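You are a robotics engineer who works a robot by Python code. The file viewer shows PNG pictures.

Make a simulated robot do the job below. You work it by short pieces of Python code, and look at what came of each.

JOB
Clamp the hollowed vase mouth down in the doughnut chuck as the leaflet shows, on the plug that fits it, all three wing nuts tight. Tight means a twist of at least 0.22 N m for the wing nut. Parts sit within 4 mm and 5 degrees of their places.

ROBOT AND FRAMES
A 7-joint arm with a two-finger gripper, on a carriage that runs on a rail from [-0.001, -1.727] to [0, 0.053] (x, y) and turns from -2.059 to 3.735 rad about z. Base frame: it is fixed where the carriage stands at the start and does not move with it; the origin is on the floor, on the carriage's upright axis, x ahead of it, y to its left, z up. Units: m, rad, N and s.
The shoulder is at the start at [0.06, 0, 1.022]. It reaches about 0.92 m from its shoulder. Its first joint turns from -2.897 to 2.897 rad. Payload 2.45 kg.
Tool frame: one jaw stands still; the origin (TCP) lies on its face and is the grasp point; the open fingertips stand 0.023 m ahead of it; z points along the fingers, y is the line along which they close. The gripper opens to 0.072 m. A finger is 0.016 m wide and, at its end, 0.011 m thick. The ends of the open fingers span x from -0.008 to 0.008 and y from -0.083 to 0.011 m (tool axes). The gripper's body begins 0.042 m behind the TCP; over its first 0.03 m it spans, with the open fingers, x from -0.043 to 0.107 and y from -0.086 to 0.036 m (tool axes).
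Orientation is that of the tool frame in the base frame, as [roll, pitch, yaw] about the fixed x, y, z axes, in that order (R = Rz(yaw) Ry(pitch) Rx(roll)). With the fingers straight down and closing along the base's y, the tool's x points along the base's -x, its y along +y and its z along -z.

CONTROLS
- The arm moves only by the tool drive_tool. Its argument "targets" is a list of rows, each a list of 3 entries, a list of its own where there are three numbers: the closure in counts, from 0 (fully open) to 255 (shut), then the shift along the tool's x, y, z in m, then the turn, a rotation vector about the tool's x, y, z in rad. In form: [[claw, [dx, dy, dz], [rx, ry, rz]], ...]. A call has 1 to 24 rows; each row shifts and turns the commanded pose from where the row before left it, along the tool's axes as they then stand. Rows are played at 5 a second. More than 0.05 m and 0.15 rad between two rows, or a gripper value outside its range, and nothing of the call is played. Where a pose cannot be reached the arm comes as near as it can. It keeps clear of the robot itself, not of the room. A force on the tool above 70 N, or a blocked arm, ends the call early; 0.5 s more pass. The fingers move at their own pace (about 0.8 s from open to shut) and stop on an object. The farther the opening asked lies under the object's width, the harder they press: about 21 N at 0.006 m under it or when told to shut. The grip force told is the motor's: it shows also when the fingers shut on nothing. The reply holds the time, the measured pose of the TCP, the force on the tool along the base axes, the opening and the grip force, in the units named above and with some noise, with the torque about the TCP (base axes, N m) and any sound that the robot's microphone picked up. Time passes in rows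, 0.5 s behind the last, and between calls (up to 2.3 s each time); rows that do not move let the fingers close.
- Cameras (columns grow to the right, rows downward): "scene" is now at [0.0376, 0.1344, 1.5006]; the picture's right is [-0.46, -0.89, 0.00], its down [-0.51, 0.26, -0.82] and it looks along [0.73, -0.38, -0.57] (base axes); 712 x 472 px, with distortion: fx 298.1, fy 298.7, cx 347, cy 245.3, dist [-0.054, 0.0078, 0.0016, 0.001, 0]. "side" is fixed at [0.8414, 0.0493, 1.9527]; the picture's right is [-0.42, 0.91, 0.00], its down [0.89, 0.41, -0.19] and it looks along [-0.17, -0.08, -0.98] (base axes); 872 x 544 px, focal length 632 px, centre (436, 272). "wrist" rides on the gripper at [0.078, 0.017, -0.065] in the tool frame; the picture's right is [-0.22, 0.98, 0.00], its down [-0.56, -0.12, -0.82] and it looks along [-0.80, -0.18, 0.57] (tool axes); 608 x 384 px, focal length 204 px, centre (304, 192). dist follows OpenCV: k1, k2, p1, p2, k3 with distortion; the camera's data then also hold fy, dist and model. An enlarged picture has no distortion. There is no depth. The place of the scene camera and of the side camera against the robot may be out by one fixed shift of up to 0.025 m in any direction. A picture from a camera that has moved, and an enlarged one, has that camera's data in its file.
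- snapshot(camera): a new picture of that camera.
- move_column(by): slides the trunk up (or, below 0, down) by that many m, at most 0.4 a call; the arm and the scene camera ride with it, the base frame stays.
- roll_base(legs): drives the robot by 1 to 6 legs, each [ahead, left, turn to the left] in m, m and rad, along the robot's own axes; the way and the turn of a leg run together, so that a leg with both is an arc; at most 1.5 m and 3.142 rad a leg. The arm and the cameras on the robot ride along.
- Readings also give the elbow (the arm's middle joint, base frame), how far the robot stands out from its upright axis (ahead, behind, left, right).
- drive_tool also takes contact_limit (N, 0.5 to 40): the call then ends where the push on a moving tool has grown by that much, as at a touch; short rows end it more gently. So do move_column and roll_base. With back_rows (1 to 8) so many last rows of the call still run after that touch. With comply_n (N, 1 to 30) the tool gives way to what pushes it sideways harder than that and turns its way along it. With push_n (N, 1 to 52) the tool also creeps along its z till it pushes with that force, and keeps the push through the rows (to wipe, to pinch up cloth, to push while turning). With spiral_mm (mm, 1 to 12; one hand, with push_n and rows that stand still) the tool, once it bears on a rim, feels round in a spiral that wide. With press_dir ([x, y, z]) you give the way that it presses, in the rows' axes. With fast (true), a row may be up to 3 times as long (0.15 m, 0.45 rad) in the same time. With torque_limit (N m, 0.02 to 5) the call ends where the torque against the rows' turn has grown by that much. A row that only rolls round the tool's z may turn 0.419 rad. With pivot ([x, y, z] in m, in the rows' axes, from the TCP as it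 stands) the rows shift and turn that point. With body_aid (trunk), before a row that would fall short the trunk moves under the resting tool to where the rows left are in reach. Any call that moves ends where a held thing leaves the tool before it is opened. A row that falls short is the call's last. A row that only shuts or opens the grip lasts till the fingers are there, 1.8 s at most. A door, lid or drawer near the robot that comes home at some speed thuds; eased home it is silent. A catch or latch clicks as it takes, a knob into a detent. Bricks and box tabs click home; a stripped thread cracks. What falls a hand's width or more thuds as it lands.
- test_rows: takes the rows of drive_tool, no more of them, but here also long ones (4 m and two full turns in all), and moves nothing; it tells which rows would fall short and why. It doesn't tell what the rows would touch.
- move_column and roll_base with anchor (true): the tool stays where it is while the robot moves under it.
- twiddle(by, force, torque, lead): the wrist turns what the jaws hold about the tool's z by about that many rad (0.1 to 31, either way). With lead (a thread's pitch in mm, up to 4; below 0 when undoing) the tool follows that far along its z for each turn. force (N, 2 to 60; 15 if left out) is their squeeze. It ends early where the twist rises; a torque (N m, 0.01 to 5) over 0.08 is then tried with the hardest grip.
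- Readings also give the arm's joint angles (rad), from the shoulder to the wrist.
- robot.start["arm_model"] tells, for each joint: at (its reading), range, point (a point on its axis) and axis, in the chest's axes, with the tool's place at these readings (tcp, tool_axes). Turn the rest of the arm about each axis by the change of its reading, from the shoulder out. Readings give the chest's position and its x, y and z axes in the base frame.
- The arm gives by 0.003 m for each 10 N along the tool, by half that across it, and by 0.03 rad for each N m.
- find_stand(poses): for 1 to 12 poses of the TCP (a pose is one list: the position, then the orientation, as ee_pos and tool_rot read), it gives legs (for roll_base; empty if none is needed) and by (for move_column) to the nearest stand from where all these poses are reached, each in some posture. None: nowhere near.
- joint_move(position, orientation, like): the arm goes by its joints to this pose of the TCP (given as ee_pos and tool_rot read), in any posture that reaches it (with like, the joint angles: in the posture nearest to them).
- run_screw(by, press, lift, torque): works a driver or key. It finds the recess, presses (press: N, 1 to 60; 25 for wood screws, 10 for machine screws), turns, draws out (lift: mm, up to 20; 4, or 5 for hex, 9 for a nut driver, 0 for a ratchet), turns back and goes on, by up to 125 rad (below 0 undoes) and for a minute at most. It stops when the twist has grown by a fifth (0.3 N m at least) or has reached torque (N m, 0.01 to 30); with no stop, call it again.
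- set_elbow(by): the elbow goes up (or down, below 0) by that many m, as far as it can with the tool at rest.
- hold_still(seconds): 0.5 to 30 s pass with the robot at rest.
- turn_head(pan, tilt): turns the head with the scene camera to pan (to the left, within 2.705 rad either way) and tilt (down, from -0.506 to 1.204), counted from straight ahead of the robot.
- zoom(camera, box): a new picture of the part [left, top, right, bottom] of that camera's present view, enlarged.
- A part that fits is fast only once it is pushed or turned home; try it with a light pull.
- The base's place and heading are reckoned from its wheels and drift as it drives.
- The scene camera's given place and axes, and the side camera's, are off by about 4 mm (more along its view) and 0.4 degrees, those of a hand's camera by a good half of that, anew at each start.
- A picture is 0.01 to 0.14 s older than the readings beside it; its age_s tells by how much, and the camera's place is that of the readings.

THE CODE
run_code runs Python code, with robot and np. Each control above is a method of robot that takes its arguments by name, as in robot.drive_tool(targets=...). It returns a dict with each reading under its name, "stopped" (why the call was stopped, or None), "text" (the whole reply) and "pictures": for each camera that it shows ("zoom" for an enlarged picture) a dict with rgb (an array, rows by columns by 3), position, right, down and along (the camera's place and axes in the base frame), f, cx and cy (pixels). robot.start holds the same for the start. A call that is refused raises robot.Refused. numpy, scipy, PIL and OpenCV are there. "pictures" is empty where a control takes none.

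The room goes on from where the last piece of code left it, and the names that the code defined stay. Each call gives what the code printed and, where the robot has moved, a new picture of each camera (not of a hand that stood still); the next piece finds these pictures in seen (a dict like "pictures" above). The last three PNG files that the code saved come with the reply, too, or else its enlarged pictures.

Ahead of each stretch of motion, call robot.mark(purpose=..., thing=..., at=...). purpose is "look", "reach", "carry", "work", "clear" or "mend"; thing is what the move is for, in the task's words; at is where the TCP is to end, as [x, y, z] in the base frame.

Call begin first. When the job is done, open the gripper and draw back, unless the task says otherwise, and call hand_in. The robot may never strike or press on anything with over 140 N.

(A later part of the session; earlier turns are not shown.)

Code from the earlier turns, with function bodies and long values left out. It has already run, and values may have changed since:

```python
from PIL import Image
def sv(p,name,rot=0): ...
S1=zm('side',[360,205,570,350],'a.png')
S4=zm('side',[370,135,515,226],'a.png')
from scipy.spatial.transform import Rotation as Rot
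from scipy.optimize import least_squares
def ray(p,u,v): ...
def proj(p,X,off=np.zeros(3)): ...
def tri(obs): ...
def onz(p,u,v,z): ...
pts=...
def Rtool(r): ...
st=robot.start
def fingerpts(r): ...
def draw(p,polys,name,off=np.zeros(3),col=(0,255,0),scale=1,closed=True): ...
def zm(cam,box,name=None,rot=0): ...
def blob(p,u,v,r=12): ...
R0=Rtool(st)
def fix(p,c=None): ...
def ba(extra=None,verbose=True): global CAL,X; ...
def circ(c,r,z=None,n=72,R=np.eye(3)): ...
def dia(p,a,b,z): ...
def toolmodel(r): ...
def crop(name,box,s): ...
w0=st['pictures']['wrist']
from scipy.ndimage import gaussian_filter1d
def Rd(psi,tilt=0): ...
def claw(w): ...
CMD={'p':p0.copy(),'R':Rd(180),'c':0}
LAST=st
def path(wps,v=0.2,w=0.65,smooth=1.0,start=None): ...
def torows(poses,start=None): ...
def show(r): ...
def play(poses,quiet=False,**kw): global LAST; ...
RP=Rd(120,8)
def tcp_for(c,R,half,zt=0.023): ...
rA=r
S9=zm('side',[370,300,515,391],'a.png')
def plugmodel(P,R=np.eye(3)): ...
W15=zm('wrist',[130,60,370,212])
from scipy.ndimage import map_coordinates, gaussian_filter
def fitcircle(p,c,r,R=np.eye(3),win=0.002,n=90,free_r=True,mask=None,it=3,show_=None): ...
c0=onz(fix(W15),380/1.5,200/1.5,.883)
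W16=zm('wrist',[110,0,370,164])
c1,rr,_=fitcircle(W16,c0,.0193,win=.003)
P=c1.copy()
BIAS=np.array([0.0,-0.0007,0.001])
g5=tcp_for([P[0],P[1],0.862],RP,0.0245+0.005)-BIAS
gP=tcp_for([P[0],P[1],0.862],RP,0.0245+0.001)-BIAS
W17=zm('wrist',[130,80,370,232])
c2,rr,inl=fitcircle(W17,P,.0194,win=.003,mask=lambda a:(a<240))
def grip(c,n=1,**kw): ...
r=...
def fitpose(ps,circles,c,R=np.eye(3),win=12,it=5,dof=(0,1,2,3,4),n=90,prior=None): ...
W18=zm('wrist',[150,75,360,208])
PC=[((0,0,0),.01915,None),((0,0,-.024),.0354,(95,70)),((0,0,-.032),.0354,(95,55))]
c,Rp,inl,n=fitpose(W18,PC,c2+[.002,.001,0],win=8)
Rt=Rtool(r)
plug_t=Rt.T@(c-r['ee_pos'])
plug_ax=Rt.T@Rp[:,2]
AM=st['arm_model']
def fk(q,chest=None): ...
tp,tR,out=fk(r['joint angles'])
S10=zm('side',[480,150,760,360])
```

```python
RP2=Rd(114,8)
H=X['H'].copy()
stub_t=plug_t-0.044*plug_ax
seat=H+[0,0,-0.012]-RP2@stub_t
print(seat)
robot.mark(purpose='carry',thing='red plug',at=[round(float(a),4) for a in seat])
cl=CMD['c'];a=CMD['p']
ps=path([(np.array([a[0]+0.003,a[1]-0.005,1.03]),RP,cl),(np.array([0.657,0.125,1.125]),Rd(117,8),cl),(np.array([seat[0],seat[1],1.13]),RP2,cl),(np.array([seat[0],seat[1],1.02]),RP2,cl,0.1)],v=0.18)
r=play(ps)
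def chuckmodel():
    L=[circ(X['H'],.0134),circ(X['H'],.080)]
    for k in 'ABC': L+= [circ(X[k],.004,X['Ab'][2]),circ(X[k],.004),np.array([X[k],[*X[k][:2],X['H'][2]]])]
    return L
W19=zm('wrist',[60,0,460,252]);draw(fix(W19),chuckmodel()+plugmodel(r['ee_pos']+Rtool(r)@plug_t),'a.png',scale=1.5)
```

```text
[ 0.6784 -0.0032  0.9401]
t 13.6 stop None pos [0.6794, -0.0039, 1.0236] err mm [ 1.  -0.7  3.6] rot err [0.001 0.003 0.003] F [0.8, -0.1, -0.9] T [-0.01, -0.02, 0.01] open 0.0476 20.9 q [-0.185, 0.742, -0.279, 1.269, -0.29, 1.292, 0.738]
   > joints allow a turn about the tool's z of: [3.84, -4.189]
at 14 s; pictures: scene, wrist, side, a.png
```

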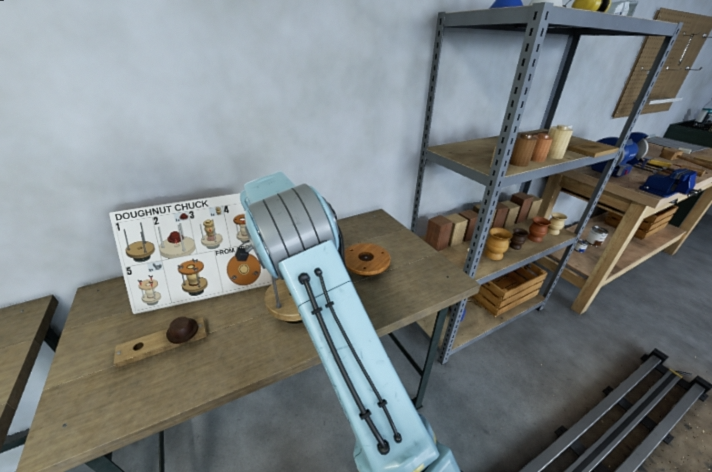

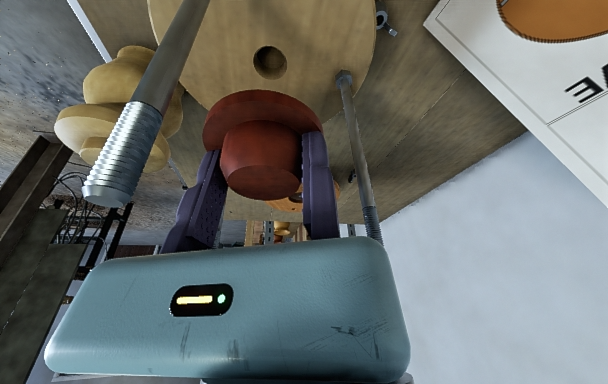

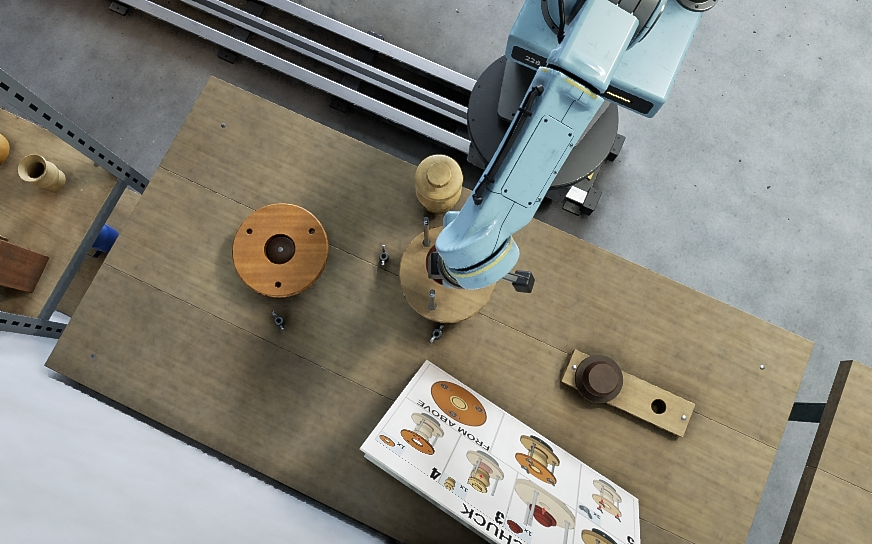

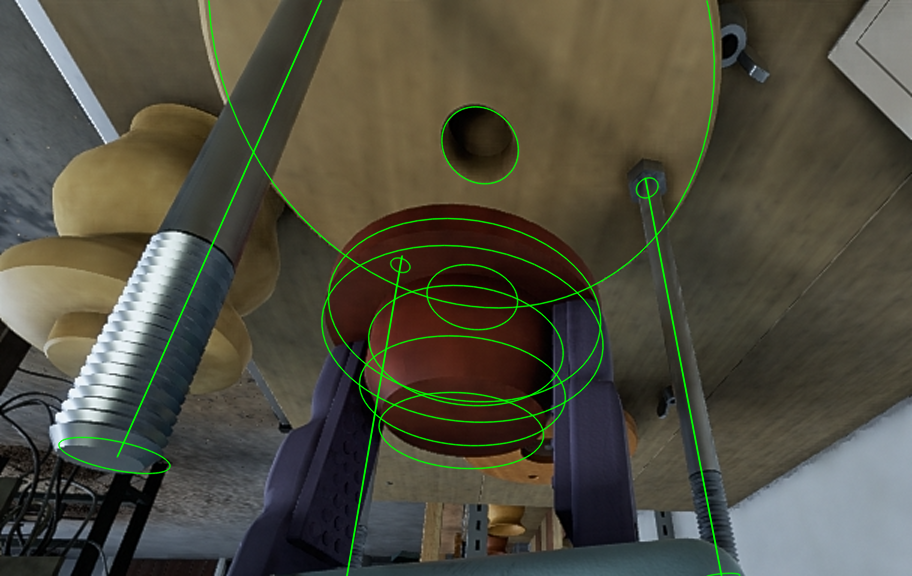

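```python
def zm(cam,box,name=None,rot=0):
    rr=robot.zoom(camera=cam,box=[float(b) for b in box]);p=rr['pictures']['zoom'];p['cam']=cam
    p['rd']={k:v for k,v in rr.items() if k!='pictures'}
    if name: sv(p,name,rot)
    return p
W20=zm('wrist',[40,90,230,215],'a.png');print(W20['rd'])
W21=zm('wrist',[220,0,410,120],'b.png')
print(fitcircle(W21,X['H'],.0134,win=.002))
W22=zm('wrist',[150,75,360,208])
# tool pose from the wrist camera's reported pose
Mc0=np.stack([w0['right'],w0['down'],w0['along']],1);RC=R0.T@Mc0
def camt(r,p): return Rtool(r).T@(p['position']-r['ee_pos'])
print(camt(st,w0),camt(rA,rA['pictures']['wrist']) if rA['pictures'] else None)
print(W19['position'],W20['position'],W21['position'],W22['position'])
print(fitpose(W22,PC,CMD['p']+CMD['R']@plug_t,win=8))
```

```text
{'stopped': None, 'text': '3.07 times; it has an f, cx and cy of its own', '3.07 times; it has an f, cx and cy of its own': ''}
(array([ 0.6588, -0.017 ,  0.9087]), np.float64(0.01336), np.float64(0.77))
[ 0.0779  0.0165 -0.0641] None
[0.6601 0.0832 1.0752] [0.6601 0.0832 1.0752] [0.6601 0.0832 1.0752] [0.6601 0.0832 1.0752]
(array([ 0.6603, -0.0162,  1.0214]), array([[ 1.    , -0.    ,  0.0035],
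       [-0.    ,  0.9999,  0.0114],
       [-0.0035, -0.0114,  0.9999]]), 0.88, 153)
at 14 s; pictures: a.png, b.png
```

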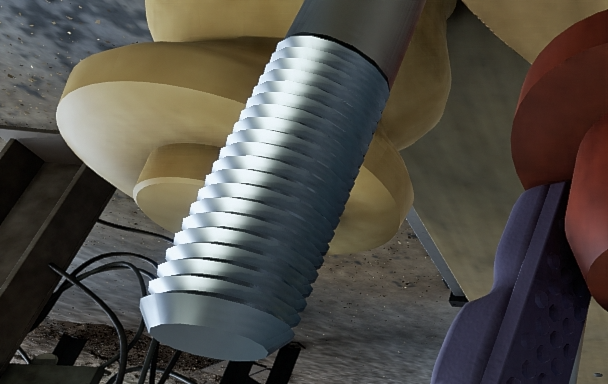

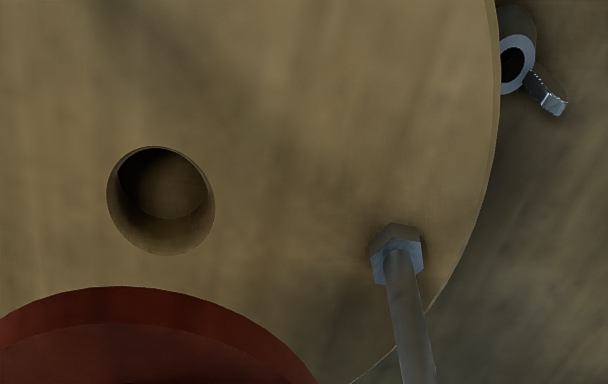

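```python
pts['H'].append((W21,*proj(fix(W21),[0.6588,-0.017,0.9087])[0]));pts['B'].append((W20,208,342))
pts['n2']=[(S9,401.5,202.5),(W21,511,65)]
tgt=seat+[-0.0012,-0.0004,0]
r=play(path([(tgt+[0,0,0.015],RP2,cl)],v=0.05,smooth=0.5),contact_limit=6)
W23=zm('wrist',[150,75,360,208])
c,Rp,inl,n=fitpose(W23,PC,CMD['p']+CMD['R']@plug_t,win=8);print(c,Rp[:,2],inl,'stub',c-0.044*Rp[:,2])
S11=zm('side',[380,200,560,330],'a.png')
```

```text
t 16.8 stop None pos [0.6785, -0.0031, 0.9552] err mm [1.3 0.5 0.1] rot err [0.001 0.004 0.003] F [-0.4, 1.2, -0.8] T [0.0, 0.01, -0.01] open 0.0476 20.6 q [-0.183, 0.806, -0.267, 1.356, -0.22, 1.107, 0.805]
   > joints allow a turn about the tool's z of: [3.84, -4.363]
[ 0.6605 -0.0166  0.9547] [0.0017 0.0098 1.    ] 0.87 stub [ 0.6605 -0.017   0.9107]
at 17 s; pictures: scene, wrist, side, a.png
```

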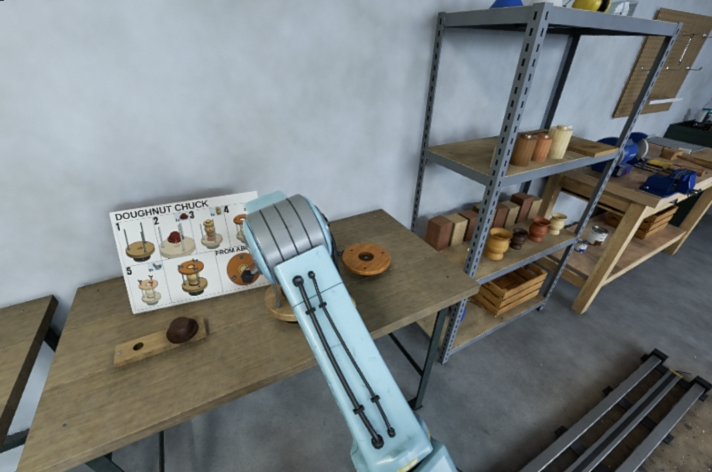

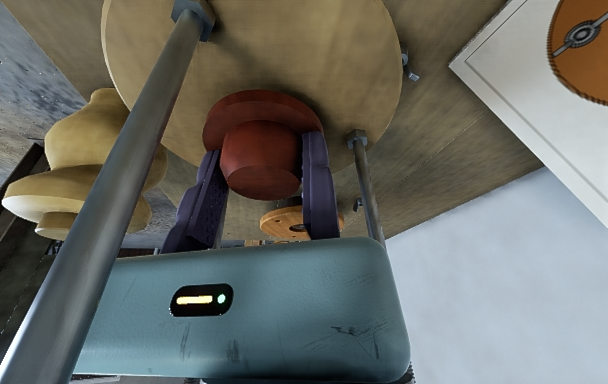

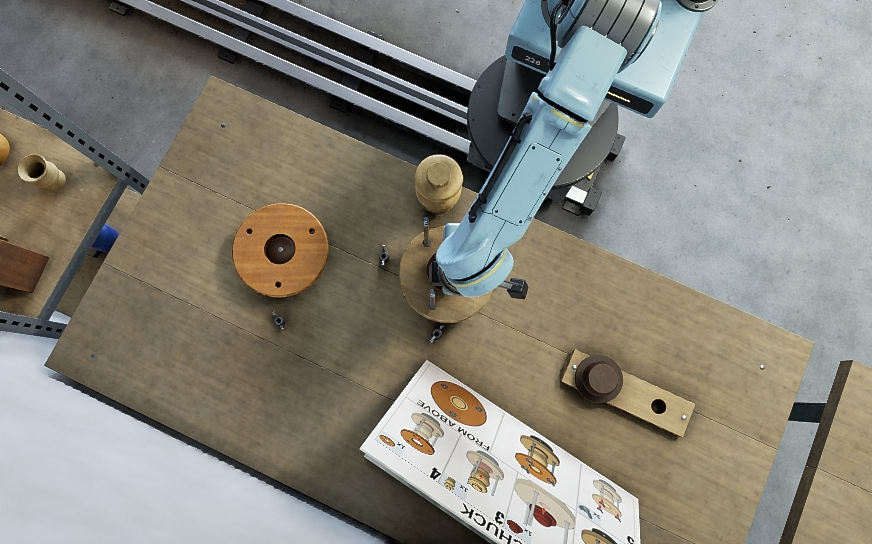

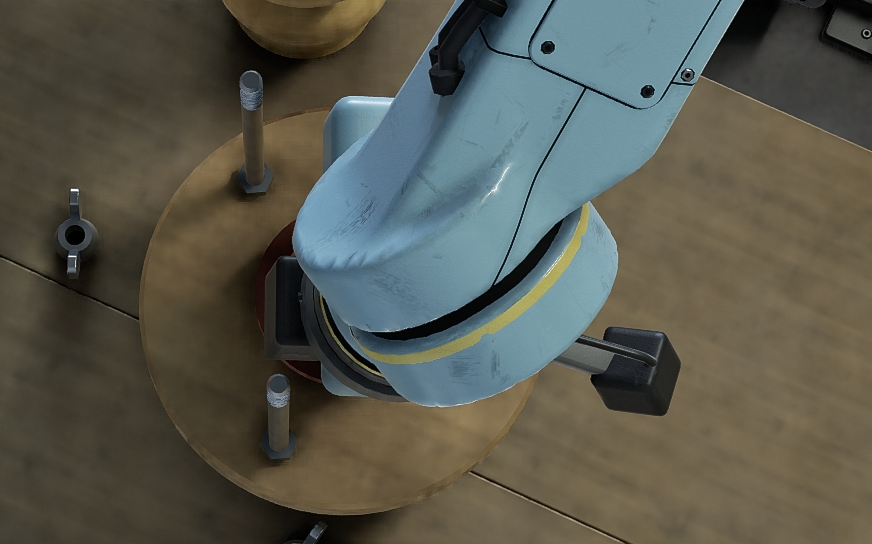

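```python
W24=zm('wrist',[90,0,420,208])
for p in (W19,W24):
    print(fitcircle(p,X['H'],.0797,win=.0012,n=180))
print(fitcircle(S1,X['H'],.0797,win=.0012,n=180))
W25=zm('wrist',[330,35,431,165]);W26=zm('wrist',[150,0,251,64])
draw(fix(W24),chuckmodel(),'a.png',scale=1.5);draw(fix(W25),chuckmodel(),'b.png',scale=1.5);draw(fix(W26),chuckmodel(),'c.png',scale=1.5)
```

```text
(array([ 0.6583, -0.0162,  0.9087]), np.float64(0.08062), np.float64(0.54))
(array([ 0.6602, -0.0172,  0.9087]), np.float64(0.08017), np.float64(0.64))
(array([ 0.6593, -0.0174,  0.9087]), np.float64(0.08006), np.float64(0.92))
at 17 s; pictures: a.png, b.png, c.png
```

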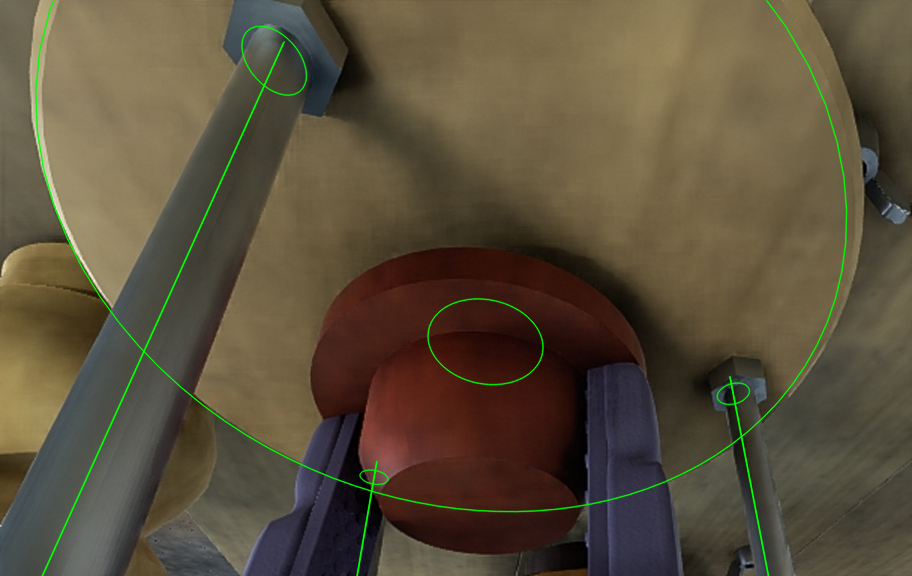

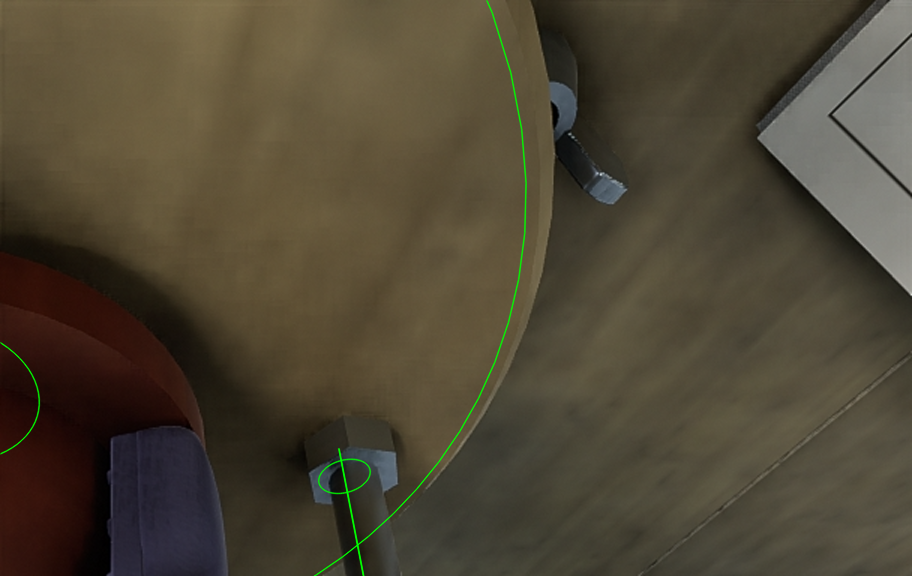

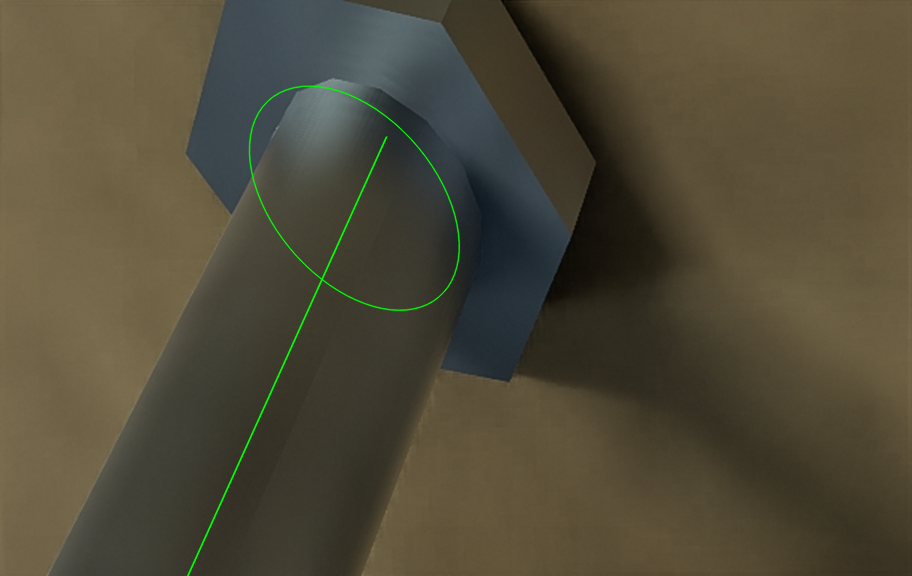

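```python
def line(d,n,c=None,R=None):
    a=CMD['p'].copy();return [(a+np.array(d)*(i+1)/n,CMD['R'],CMD['c'] if c is None else c) for i in range(n)]
a=CMD['p'].copy()+[-0.0005,0,0]
ps=[(a+[0,0,-z],RP2,cl) for z in (0.0015,0.004,0.007,0.010,0.0125,0.0145,0.016,0.0175)]
r=play(ps,contact_limit=6)
W23=zm('wrist',[150,75,360,208],'a.png')
c,Rp,inl,n=fitpose(W23,PC,r['ee_pos']+CMD['R']@plug_t,win=8);print(c,Rp[:,2],inl,'flange bottom',c-0.032*Rp[:,2])
```

```text
t 18.6 stop stopped in row 7: the force on the tool changed by as much as was asked; the commanded pose now lies on the row's line, as far along as the tool got pos [0.6774, -0.0032, 0.9419] err mm [0.7 0.4 4.3] rot err [0.001 0.003 0.002] F [-0.3, 0.4, 0.7] T [0.02, -0.06, 0.01] open 0.0476 21.3 q [-0.183, 0.822, -0.264, 1.37, -0.204, 1.07, 0.817]
   > joints allow a turn about the tool's z of: [3.84, -4.363]
   > stopped in row 7: the force on the tool changed by as much as was asked; the commanded pose now lies on the row's line, as far along as the tool got
[ 0.6593 -0.0165  0.9413] [0.0019 0.0093 1.    ] 0.89 flange bottom [ 0.6592 -0.0168  0.9093]
at 19 s; pictures: scene, wrist, side, a.png
```

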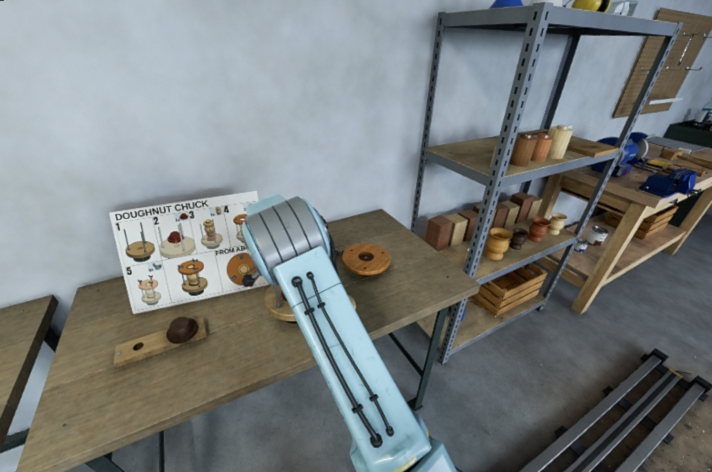

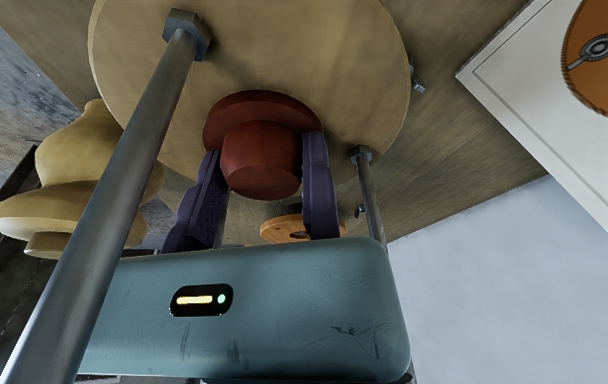

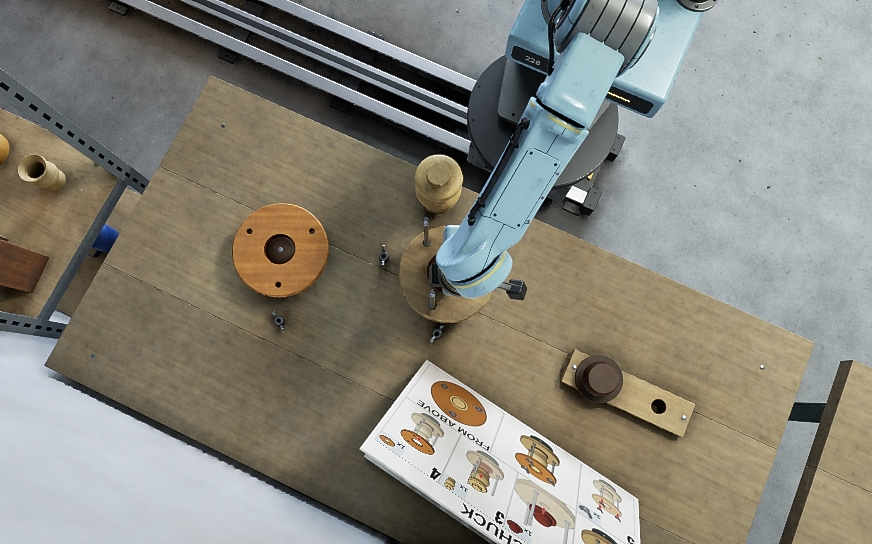

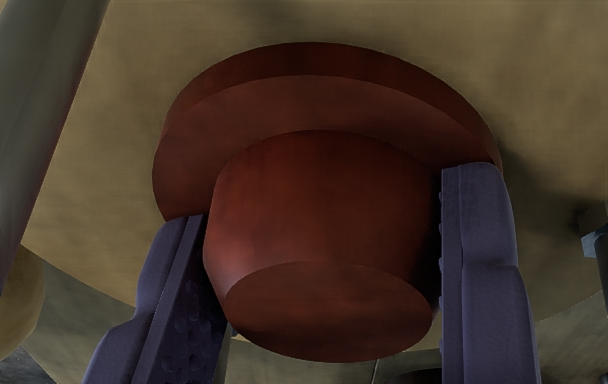

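```python
CMD['R']=RP2;CMD['p']=np.array([a[0],a[1],0.9419])
def br(p,name,g=0.6,rot=0,s=1):
    im=Image.fromarray((255*(p['rgb']/255.)**g).astype(np.uint8)).rotate(rot)
    im.resize((int(im.width*s),int(im.height*s)),Image.BICUBIC).save(name)
S12=zm('side',[200,200,360,300]);br(S12,'a.png')
C9=zm('scene',[310,220,429,299]);br(C9,'b.png',s=1.5)
W27=zm('wrist',[235,190,336,254]);br(W27,'c.png',rot=180,s=1.5)
S13=zm('side',[370,135,515,226]);print(fitcircle(S13,X['V'],.0187,win=.001),fitcircle(S4,X['V'],.0187,win=.001))
```

```text
(array([ 0.5264, -0.0962,  0.9655]), np.float64(0.01905), np.float64(0.81)) (array([ 0.5264, -0.0961,  0.9655]), np.float64(0.01907), np.float64(0.8))
at 19 s; pictures: a.png, b.png, c.png
```

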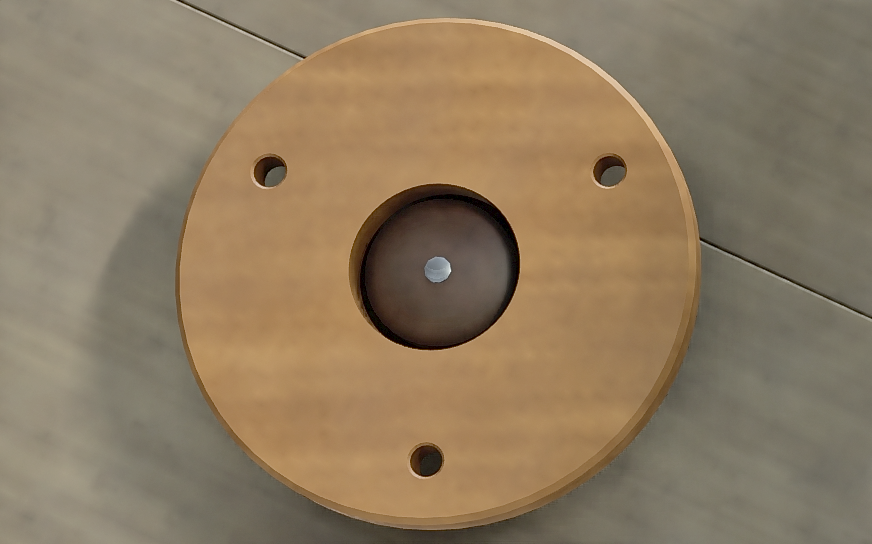

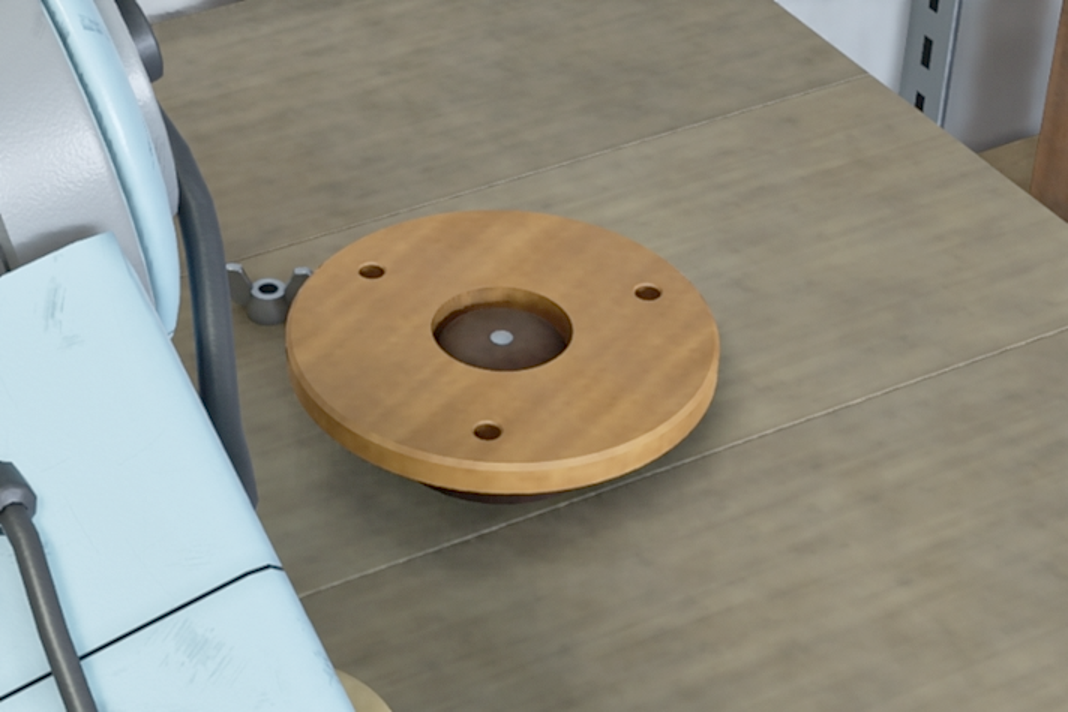

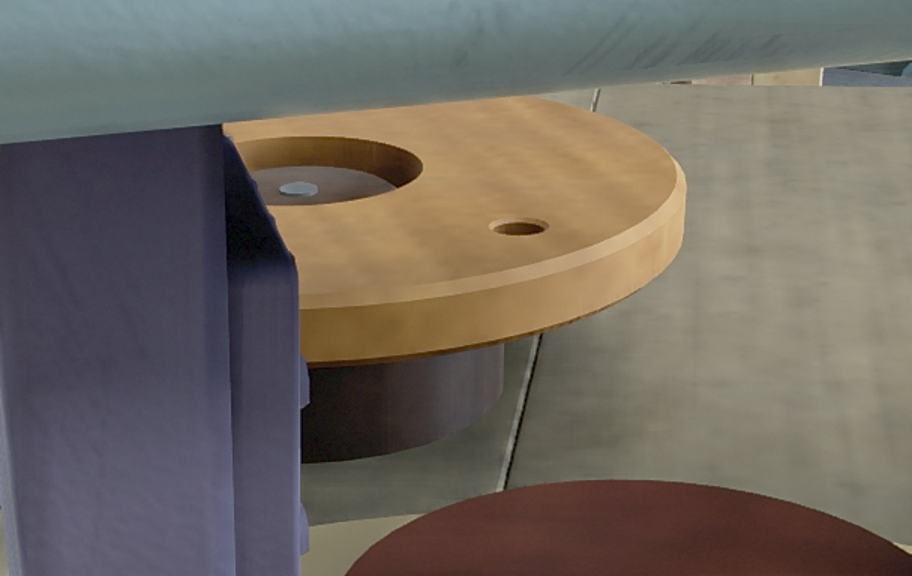

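```python
robot.mark(purpose='clear',thing='red plug',at=[0.68,-0.002,1.10])
co=claw(0.056);b=CMD['p']+RP2@[0,0.003,0]
r=play([(CMD['p'].copy(),RP2,co),(b,RP2,co),(b+[0,0,0.002],RP2,co)])
r=robot.move_column(by=0.08);LAST=r;CMD['p']=CMD['p']+[0,0,0.08];show(r);print(r['chest position'],r['trunk travel left (down, up)'])
if not r['stopped'] and np.linalg.norm(r['ee_pos']-CMD['p'])<0.006:
    RV=Rd(114);V=np.array([0.5264,-0.0961,0.9650])
    gV=tcp_for([V[0],V[1],0.953],RV,0.020+0.006)
    robot.mark(purpose='reach',thing='vase',at=[round(float(a),4) for a in gV])
    b=CMD['p']
    r=play(path([(np.array([b[0],b[1],1.115]),RP2,co),(np.array([gV[0]+0.005,gV[1]+0.003,1.11]),RV,co),(gV+[0,0,0.03],RV,co,0.12)],v=0.17))
    W28=zm('wrist',[130,40,390,204])
    def vasemodel(V,R=np.eye(3)): return [circ(V+R@np.array([0,0,dz]),rr,R=R) for rr,dz in((.019,0),(.020,-.014),(.0395,-.014),(.0395,-.026),(.032,-.125))]
    draw(fix(W28),vasemodel(V),'a.png',scale=1.5)
    S14=zm('side',[380,215,525,330],'b.png')
```

```text
t 19.9 stop None pos [0.6794, -0.0025, 0.9428] err mm [-0.1 -0.2 -1.1] rot err [0.001 0.003 0.002] F [0.1, 0.3, -0.7] T [-0.01, 0.01, 0.02] open 0.0556 0.1 q [-0.183, 0.826, -0.265, 1.356, -0.208, 1.082, 0.815]
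   > joints allow a turn about the tool's z of: [3.84, -4.363]
t 21.4 stop None pos [0.6794, -0.0013, 1.0238] err mm [-0.1  1.  -0.1] rot err [0.004 0.003 0.004] F [-0.3, 0.0, 0.8] T [0.03, -0.02, 0.04] open 0.0556 0.0 q [-0.187, 0.827, -0.271, 1.358, -0.201, 1.08, 0.812]
[-0.0004, 0.0008, 1.1038] [-0.585, 0.005]
t 24.9 stop None pos [0.5504, -0.0845, 1.0085] err mm [0.2 1.  2.5] rot err [-0.005 -0.004  0.003] F [0.0, 0.5, 0.5] T [0.02, -0.03, 0.02] open 0.0556 0.1 q [0.009, 0.613, -0.227, 1.852, -0.009, 0.808, 0.59]
   > joints allow a turn about the tool's z of: [4.363, -4.363]
at 25 s; pictures: scene, wrist, side, a.png, b.png
```

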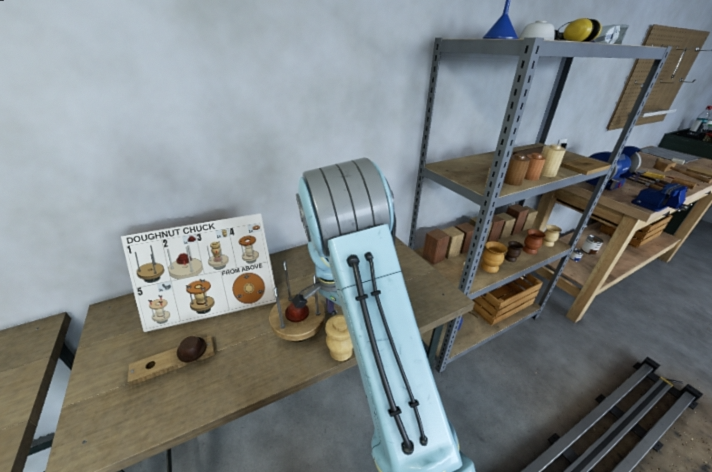

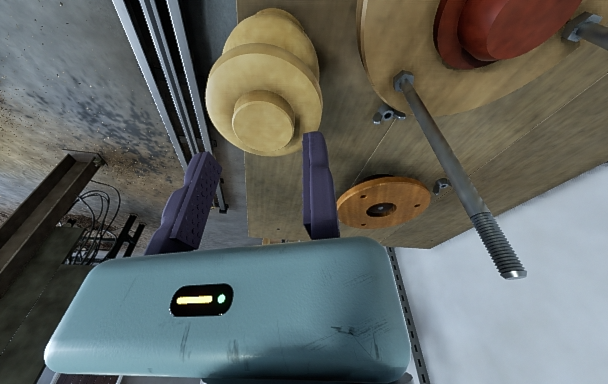

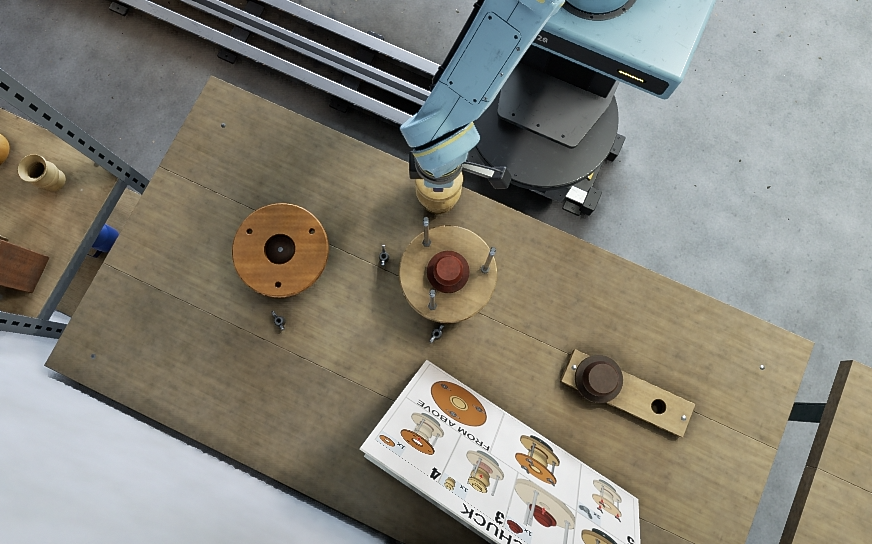

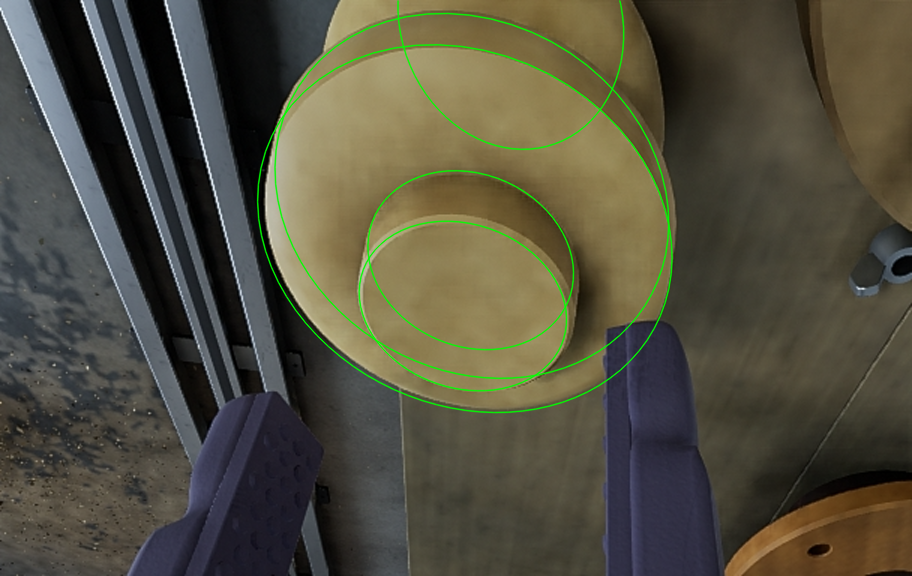

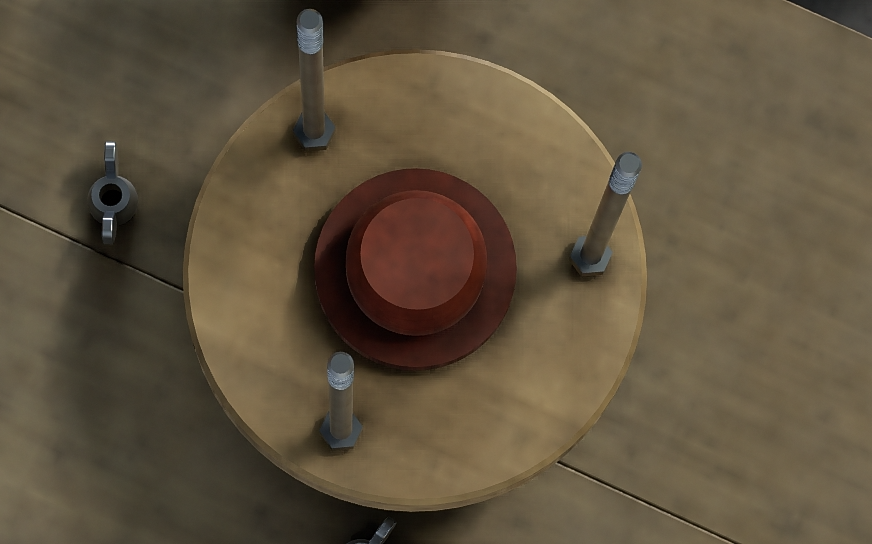

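```python
C10=zm('scene',[115,208,285,335]);br(C10,'a.png',g=1,s=1.7)
W29=zm('wrist',[350,70,451,134]);br(W29,'b.png',s=1.5)
W30=zm('wrist',[330,160,460,242]);br(W30,'c.png',s=1.5)
W31=zm('wrist',[455,225,556,289])
print(fitcircle(S14,[*H[:2],.941],.01915,win=.001))
print(fitcircle(W28,V,.019,win=.001),fitcircle(W28,V-[0,0,.016],.0395,win=.001))
```

```text
(array([ 0.6589, -0.0176,  0.941 ]), np.float64(0.01944), np.float64(0.97))
(array([ 0.527 , -0.0964,  0.965 ]), np.float64(0.01896), np.float64(1.0)) (array([ 0.5268, -0.097 ,  0.949 ]), np.float64(0.03937), np.float64(0.92))
at 25 s; pictures: a.png, b.png, c.png
```

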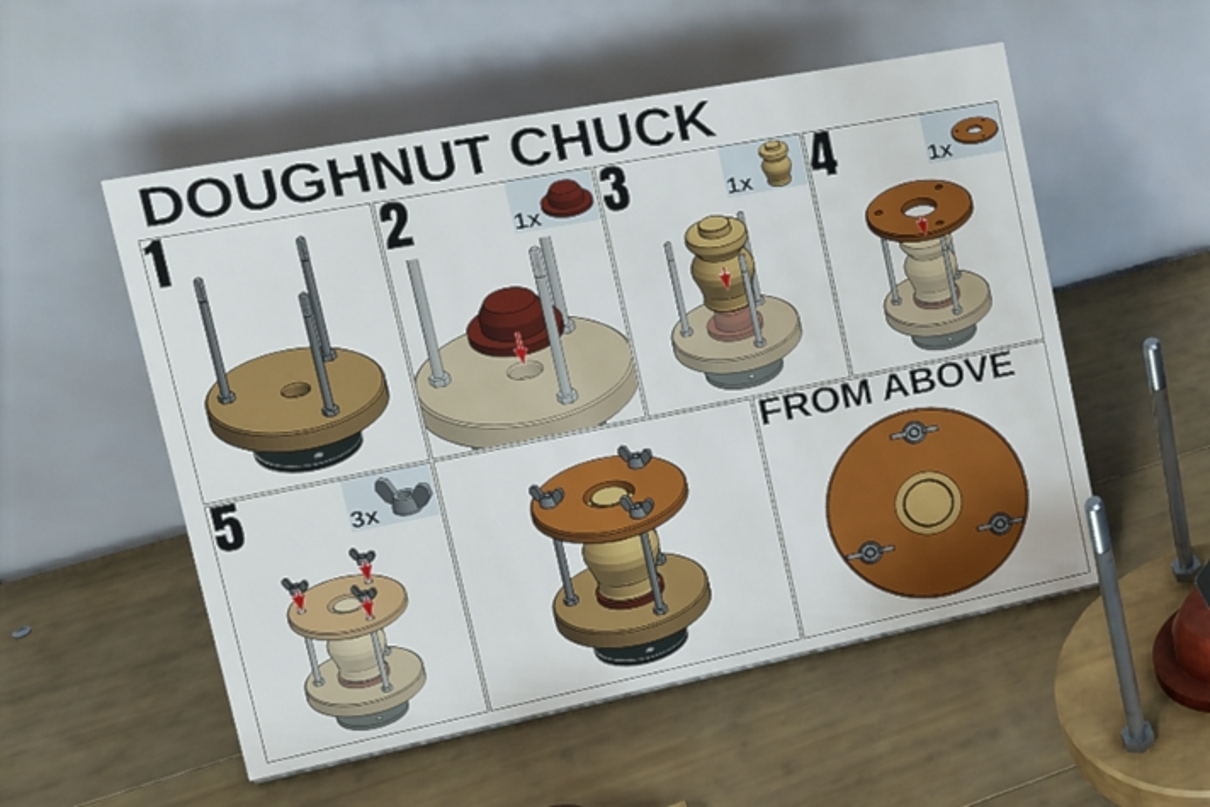

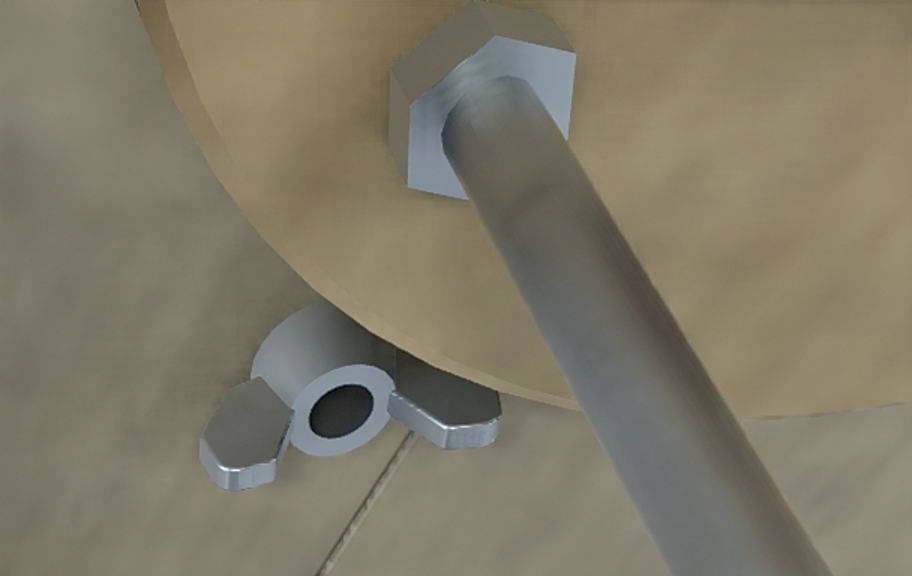

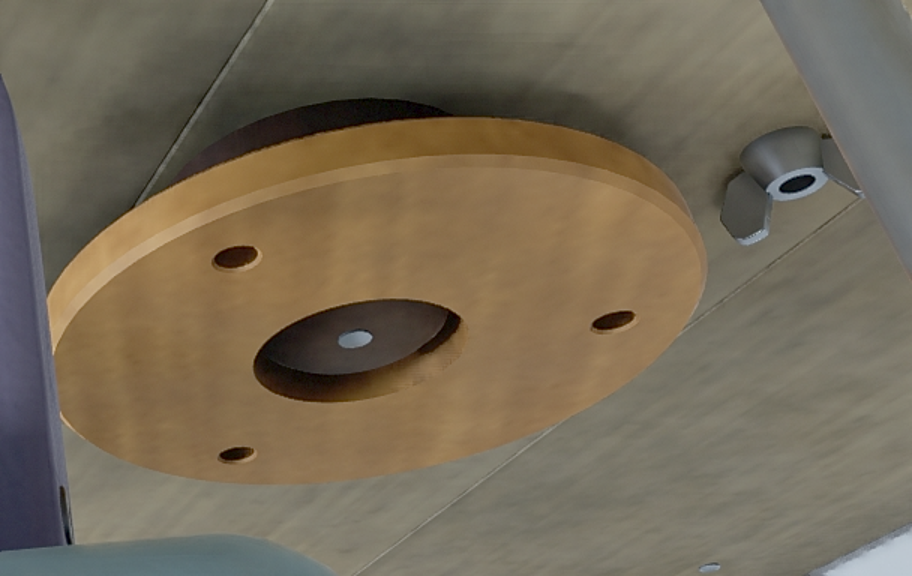

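```python
CAMT=np.array([0.078,0.0168,-0.0646])
def toolof(p):
    R=np.stack([p['right'],p['down'],p['along']],1)@RC.T;R=Rot.from_matrix(R).as_matrix()
    return p['position']-R@CAMT,R
tp,tR=toolof(W28);print('bias',tp-CMD['p'],Rot.from_matrix(tR@CMD['R'].T).as_rotvec())
bias=tp-CMD['p']
V=np.array([0.5269,-0.0966,0.965])
gV1=tcp_for([V[0],V[1],0.953],RV,0.020+0.004)-bias
gV=tcp_for([V[0],V[1],0.953],RV,0.020+0.0003)-bias
print(CMD['p'],gV)
ps=path([(gV1+[0,0,0.005],RV,co),(gV,RV,claw(0.050))],v=0.06,smooth=0.6)
cv_=claw(0.031)
r=play(ps+[(gV,RV,claw(0.043)),(gV,RV,cv_),(gV,RV,cv_)])
W32=zm('wrist',[150,75,360,208])
VC=[((0,0,0),.019,None),((0,0,-.016),.0394,(95,80))]
c,Rv,inl,n=fitpose(W32,VC,V,win=8,dof=(0,1,2));print(c,Rv[:,2],inl,n)
draw(fix(W32),vasemodel(c),'a.png',scale=1.5)
tp,tR=toolof(W32);print(tR.T@(c-tp))
```

```text
bias [0.0015 0.0004 0.0031] [-0.0024 -0.0007  0.0028]
[ 0.5502 -0.0855  1.006 ] [ 0.544  -0.0888  0.9729]
t 27.0 stop None pos [0.5444, -0.0887, 0.9761] err mm [0.4 0.1 3.2] rot err [-0.003 -0.002 -0.001] F [-1.8, 1.0, 13.7] T [-0.01, 0.22, -0.06] open 0.04 19.3 q [0.026, 0.661, -0.211, 1.883, 0.033, 0.719, 0.592]
   > mean force: [-0.98, 0.65, 13.49]
   > joints allow a turn about the tool's z of: [4.363, -4.538]
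[ 0.5269 -0.0973  0.9633] [0. 0. 1.] 0.7 129
[-0.0008 -0.0207  0.0135]
at 27 s; pictures: scene, wrist, side, a.png
```

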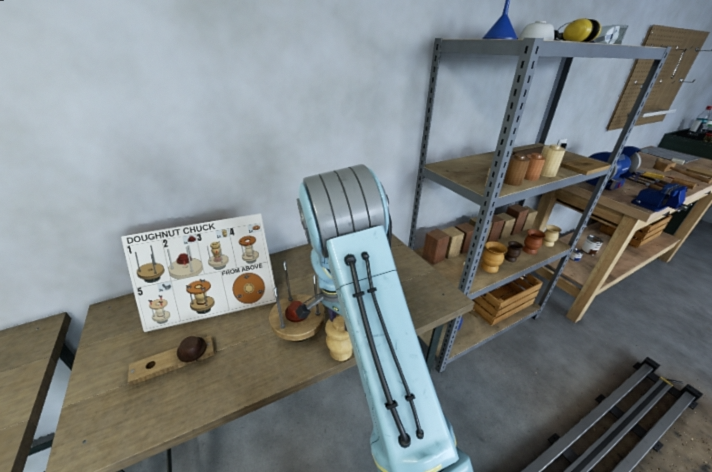

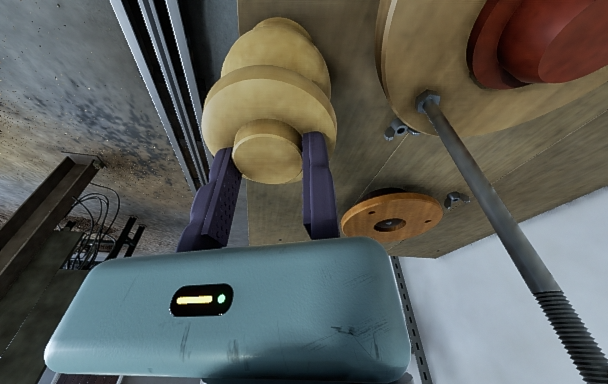

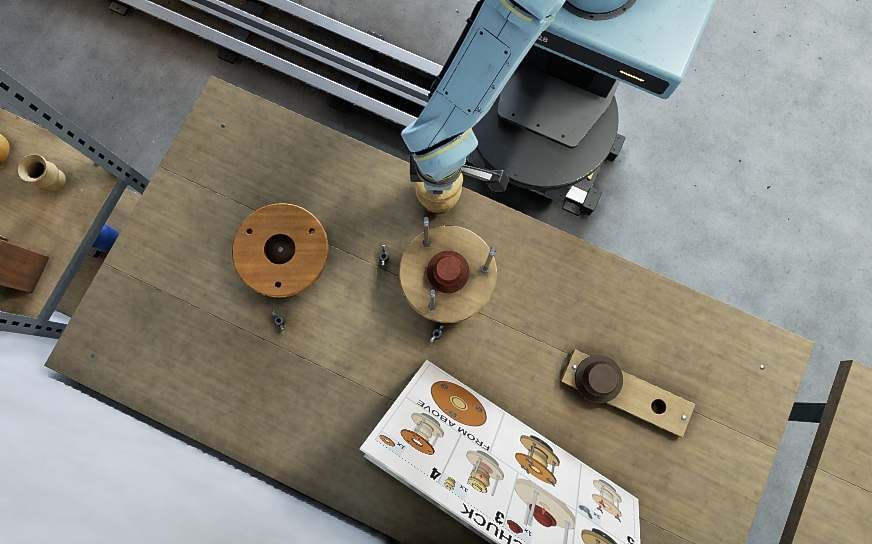

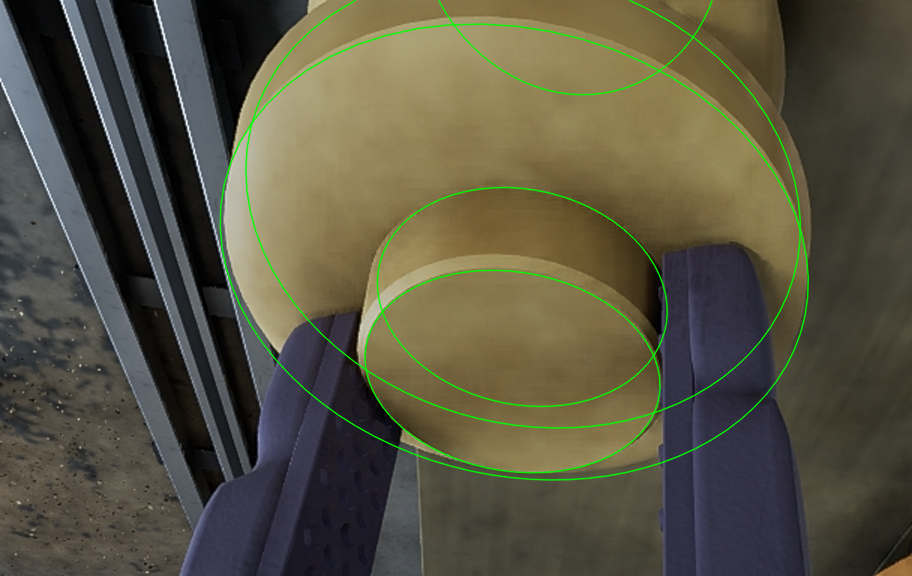

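```python
vase_t=np.array([-0.0003,-0.0200,0.011])
seatV=np.array([0.6589,-0.0175,0.917+0.126])-RV@vase_t
robot.mark(purpose='carry',thing='vase',at=[round(float(a),4) for a in seatV])
a=CMD['p'].copy()
ps=path([(a+[0,0,0.02],RV,cv_,0.06),(np.array([a[0]+0.01,a[1]+0.015,1.17]),RV,cv_),(np.array([a[0]+0.04,a[1]+0.04,1.228]),RV,cv_),(np.array([seatV[0],seatV[1],1.228]),RV,cv_,0.14),(seatV+[0,0,0.06],RV,cv_,0.12),(seatV+[0,0,0.032],RV,cv_,0.05)],v=0.18)
print(len(ps))
r=play(ps)
W33=zm('wrist',[130,0,410,200])
VC=[((0,0,0),.0187,None),((0,0,-.014),.039,(95,80))]
tp,tR=toolof(W33)
c,Rv,inl,n=fitpose(W33,VC,tp+tR@vase_t,win=5);print(c,Rv[:,2],inl,n,tR.T@(c-tp))
tp2,tR2=toolof(W32);c_,Rv_,inl,n=fitpose(W32,VC,tp2+tR2@vase_t,win=6);print(c_,Rv_[:,2],inl,n,tR2.T@(c_-tp2))
draw(fix(W33),vasemodel(c)+chuckmodel(),'a.png',scale=1.5)
```

```text
23
t 31.9 stop None pos [0.6774, -0.0081, 1.0857] err mm [ 0.4  1.  -0.3] rot err [-0.002 -0.003  0.001] F [0.1, 0.2, -2.3] T [-0.03, -0.05, 0.01] open 0.04 19.3 q [-0.112, 0.771, -0.232, 1.248, -0.206, 1.344, 0.642]
   > joints allow a turn about the tool's z of: [3.84, -4.014]
[ 0.6614 -0.0148  1.0744] [-0.0021  0.0097  1.    ] 0.78 130 [ 0.0009 -0.0197  0.012 ]
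[ 0.5271 -0.0953  0.9649] [0.0072 0.0066 1.    ] 0.84 130 [ 0.001  -0.0198  0.0119]
at 32 s; pictures: scene, wrist, side, a.png
```

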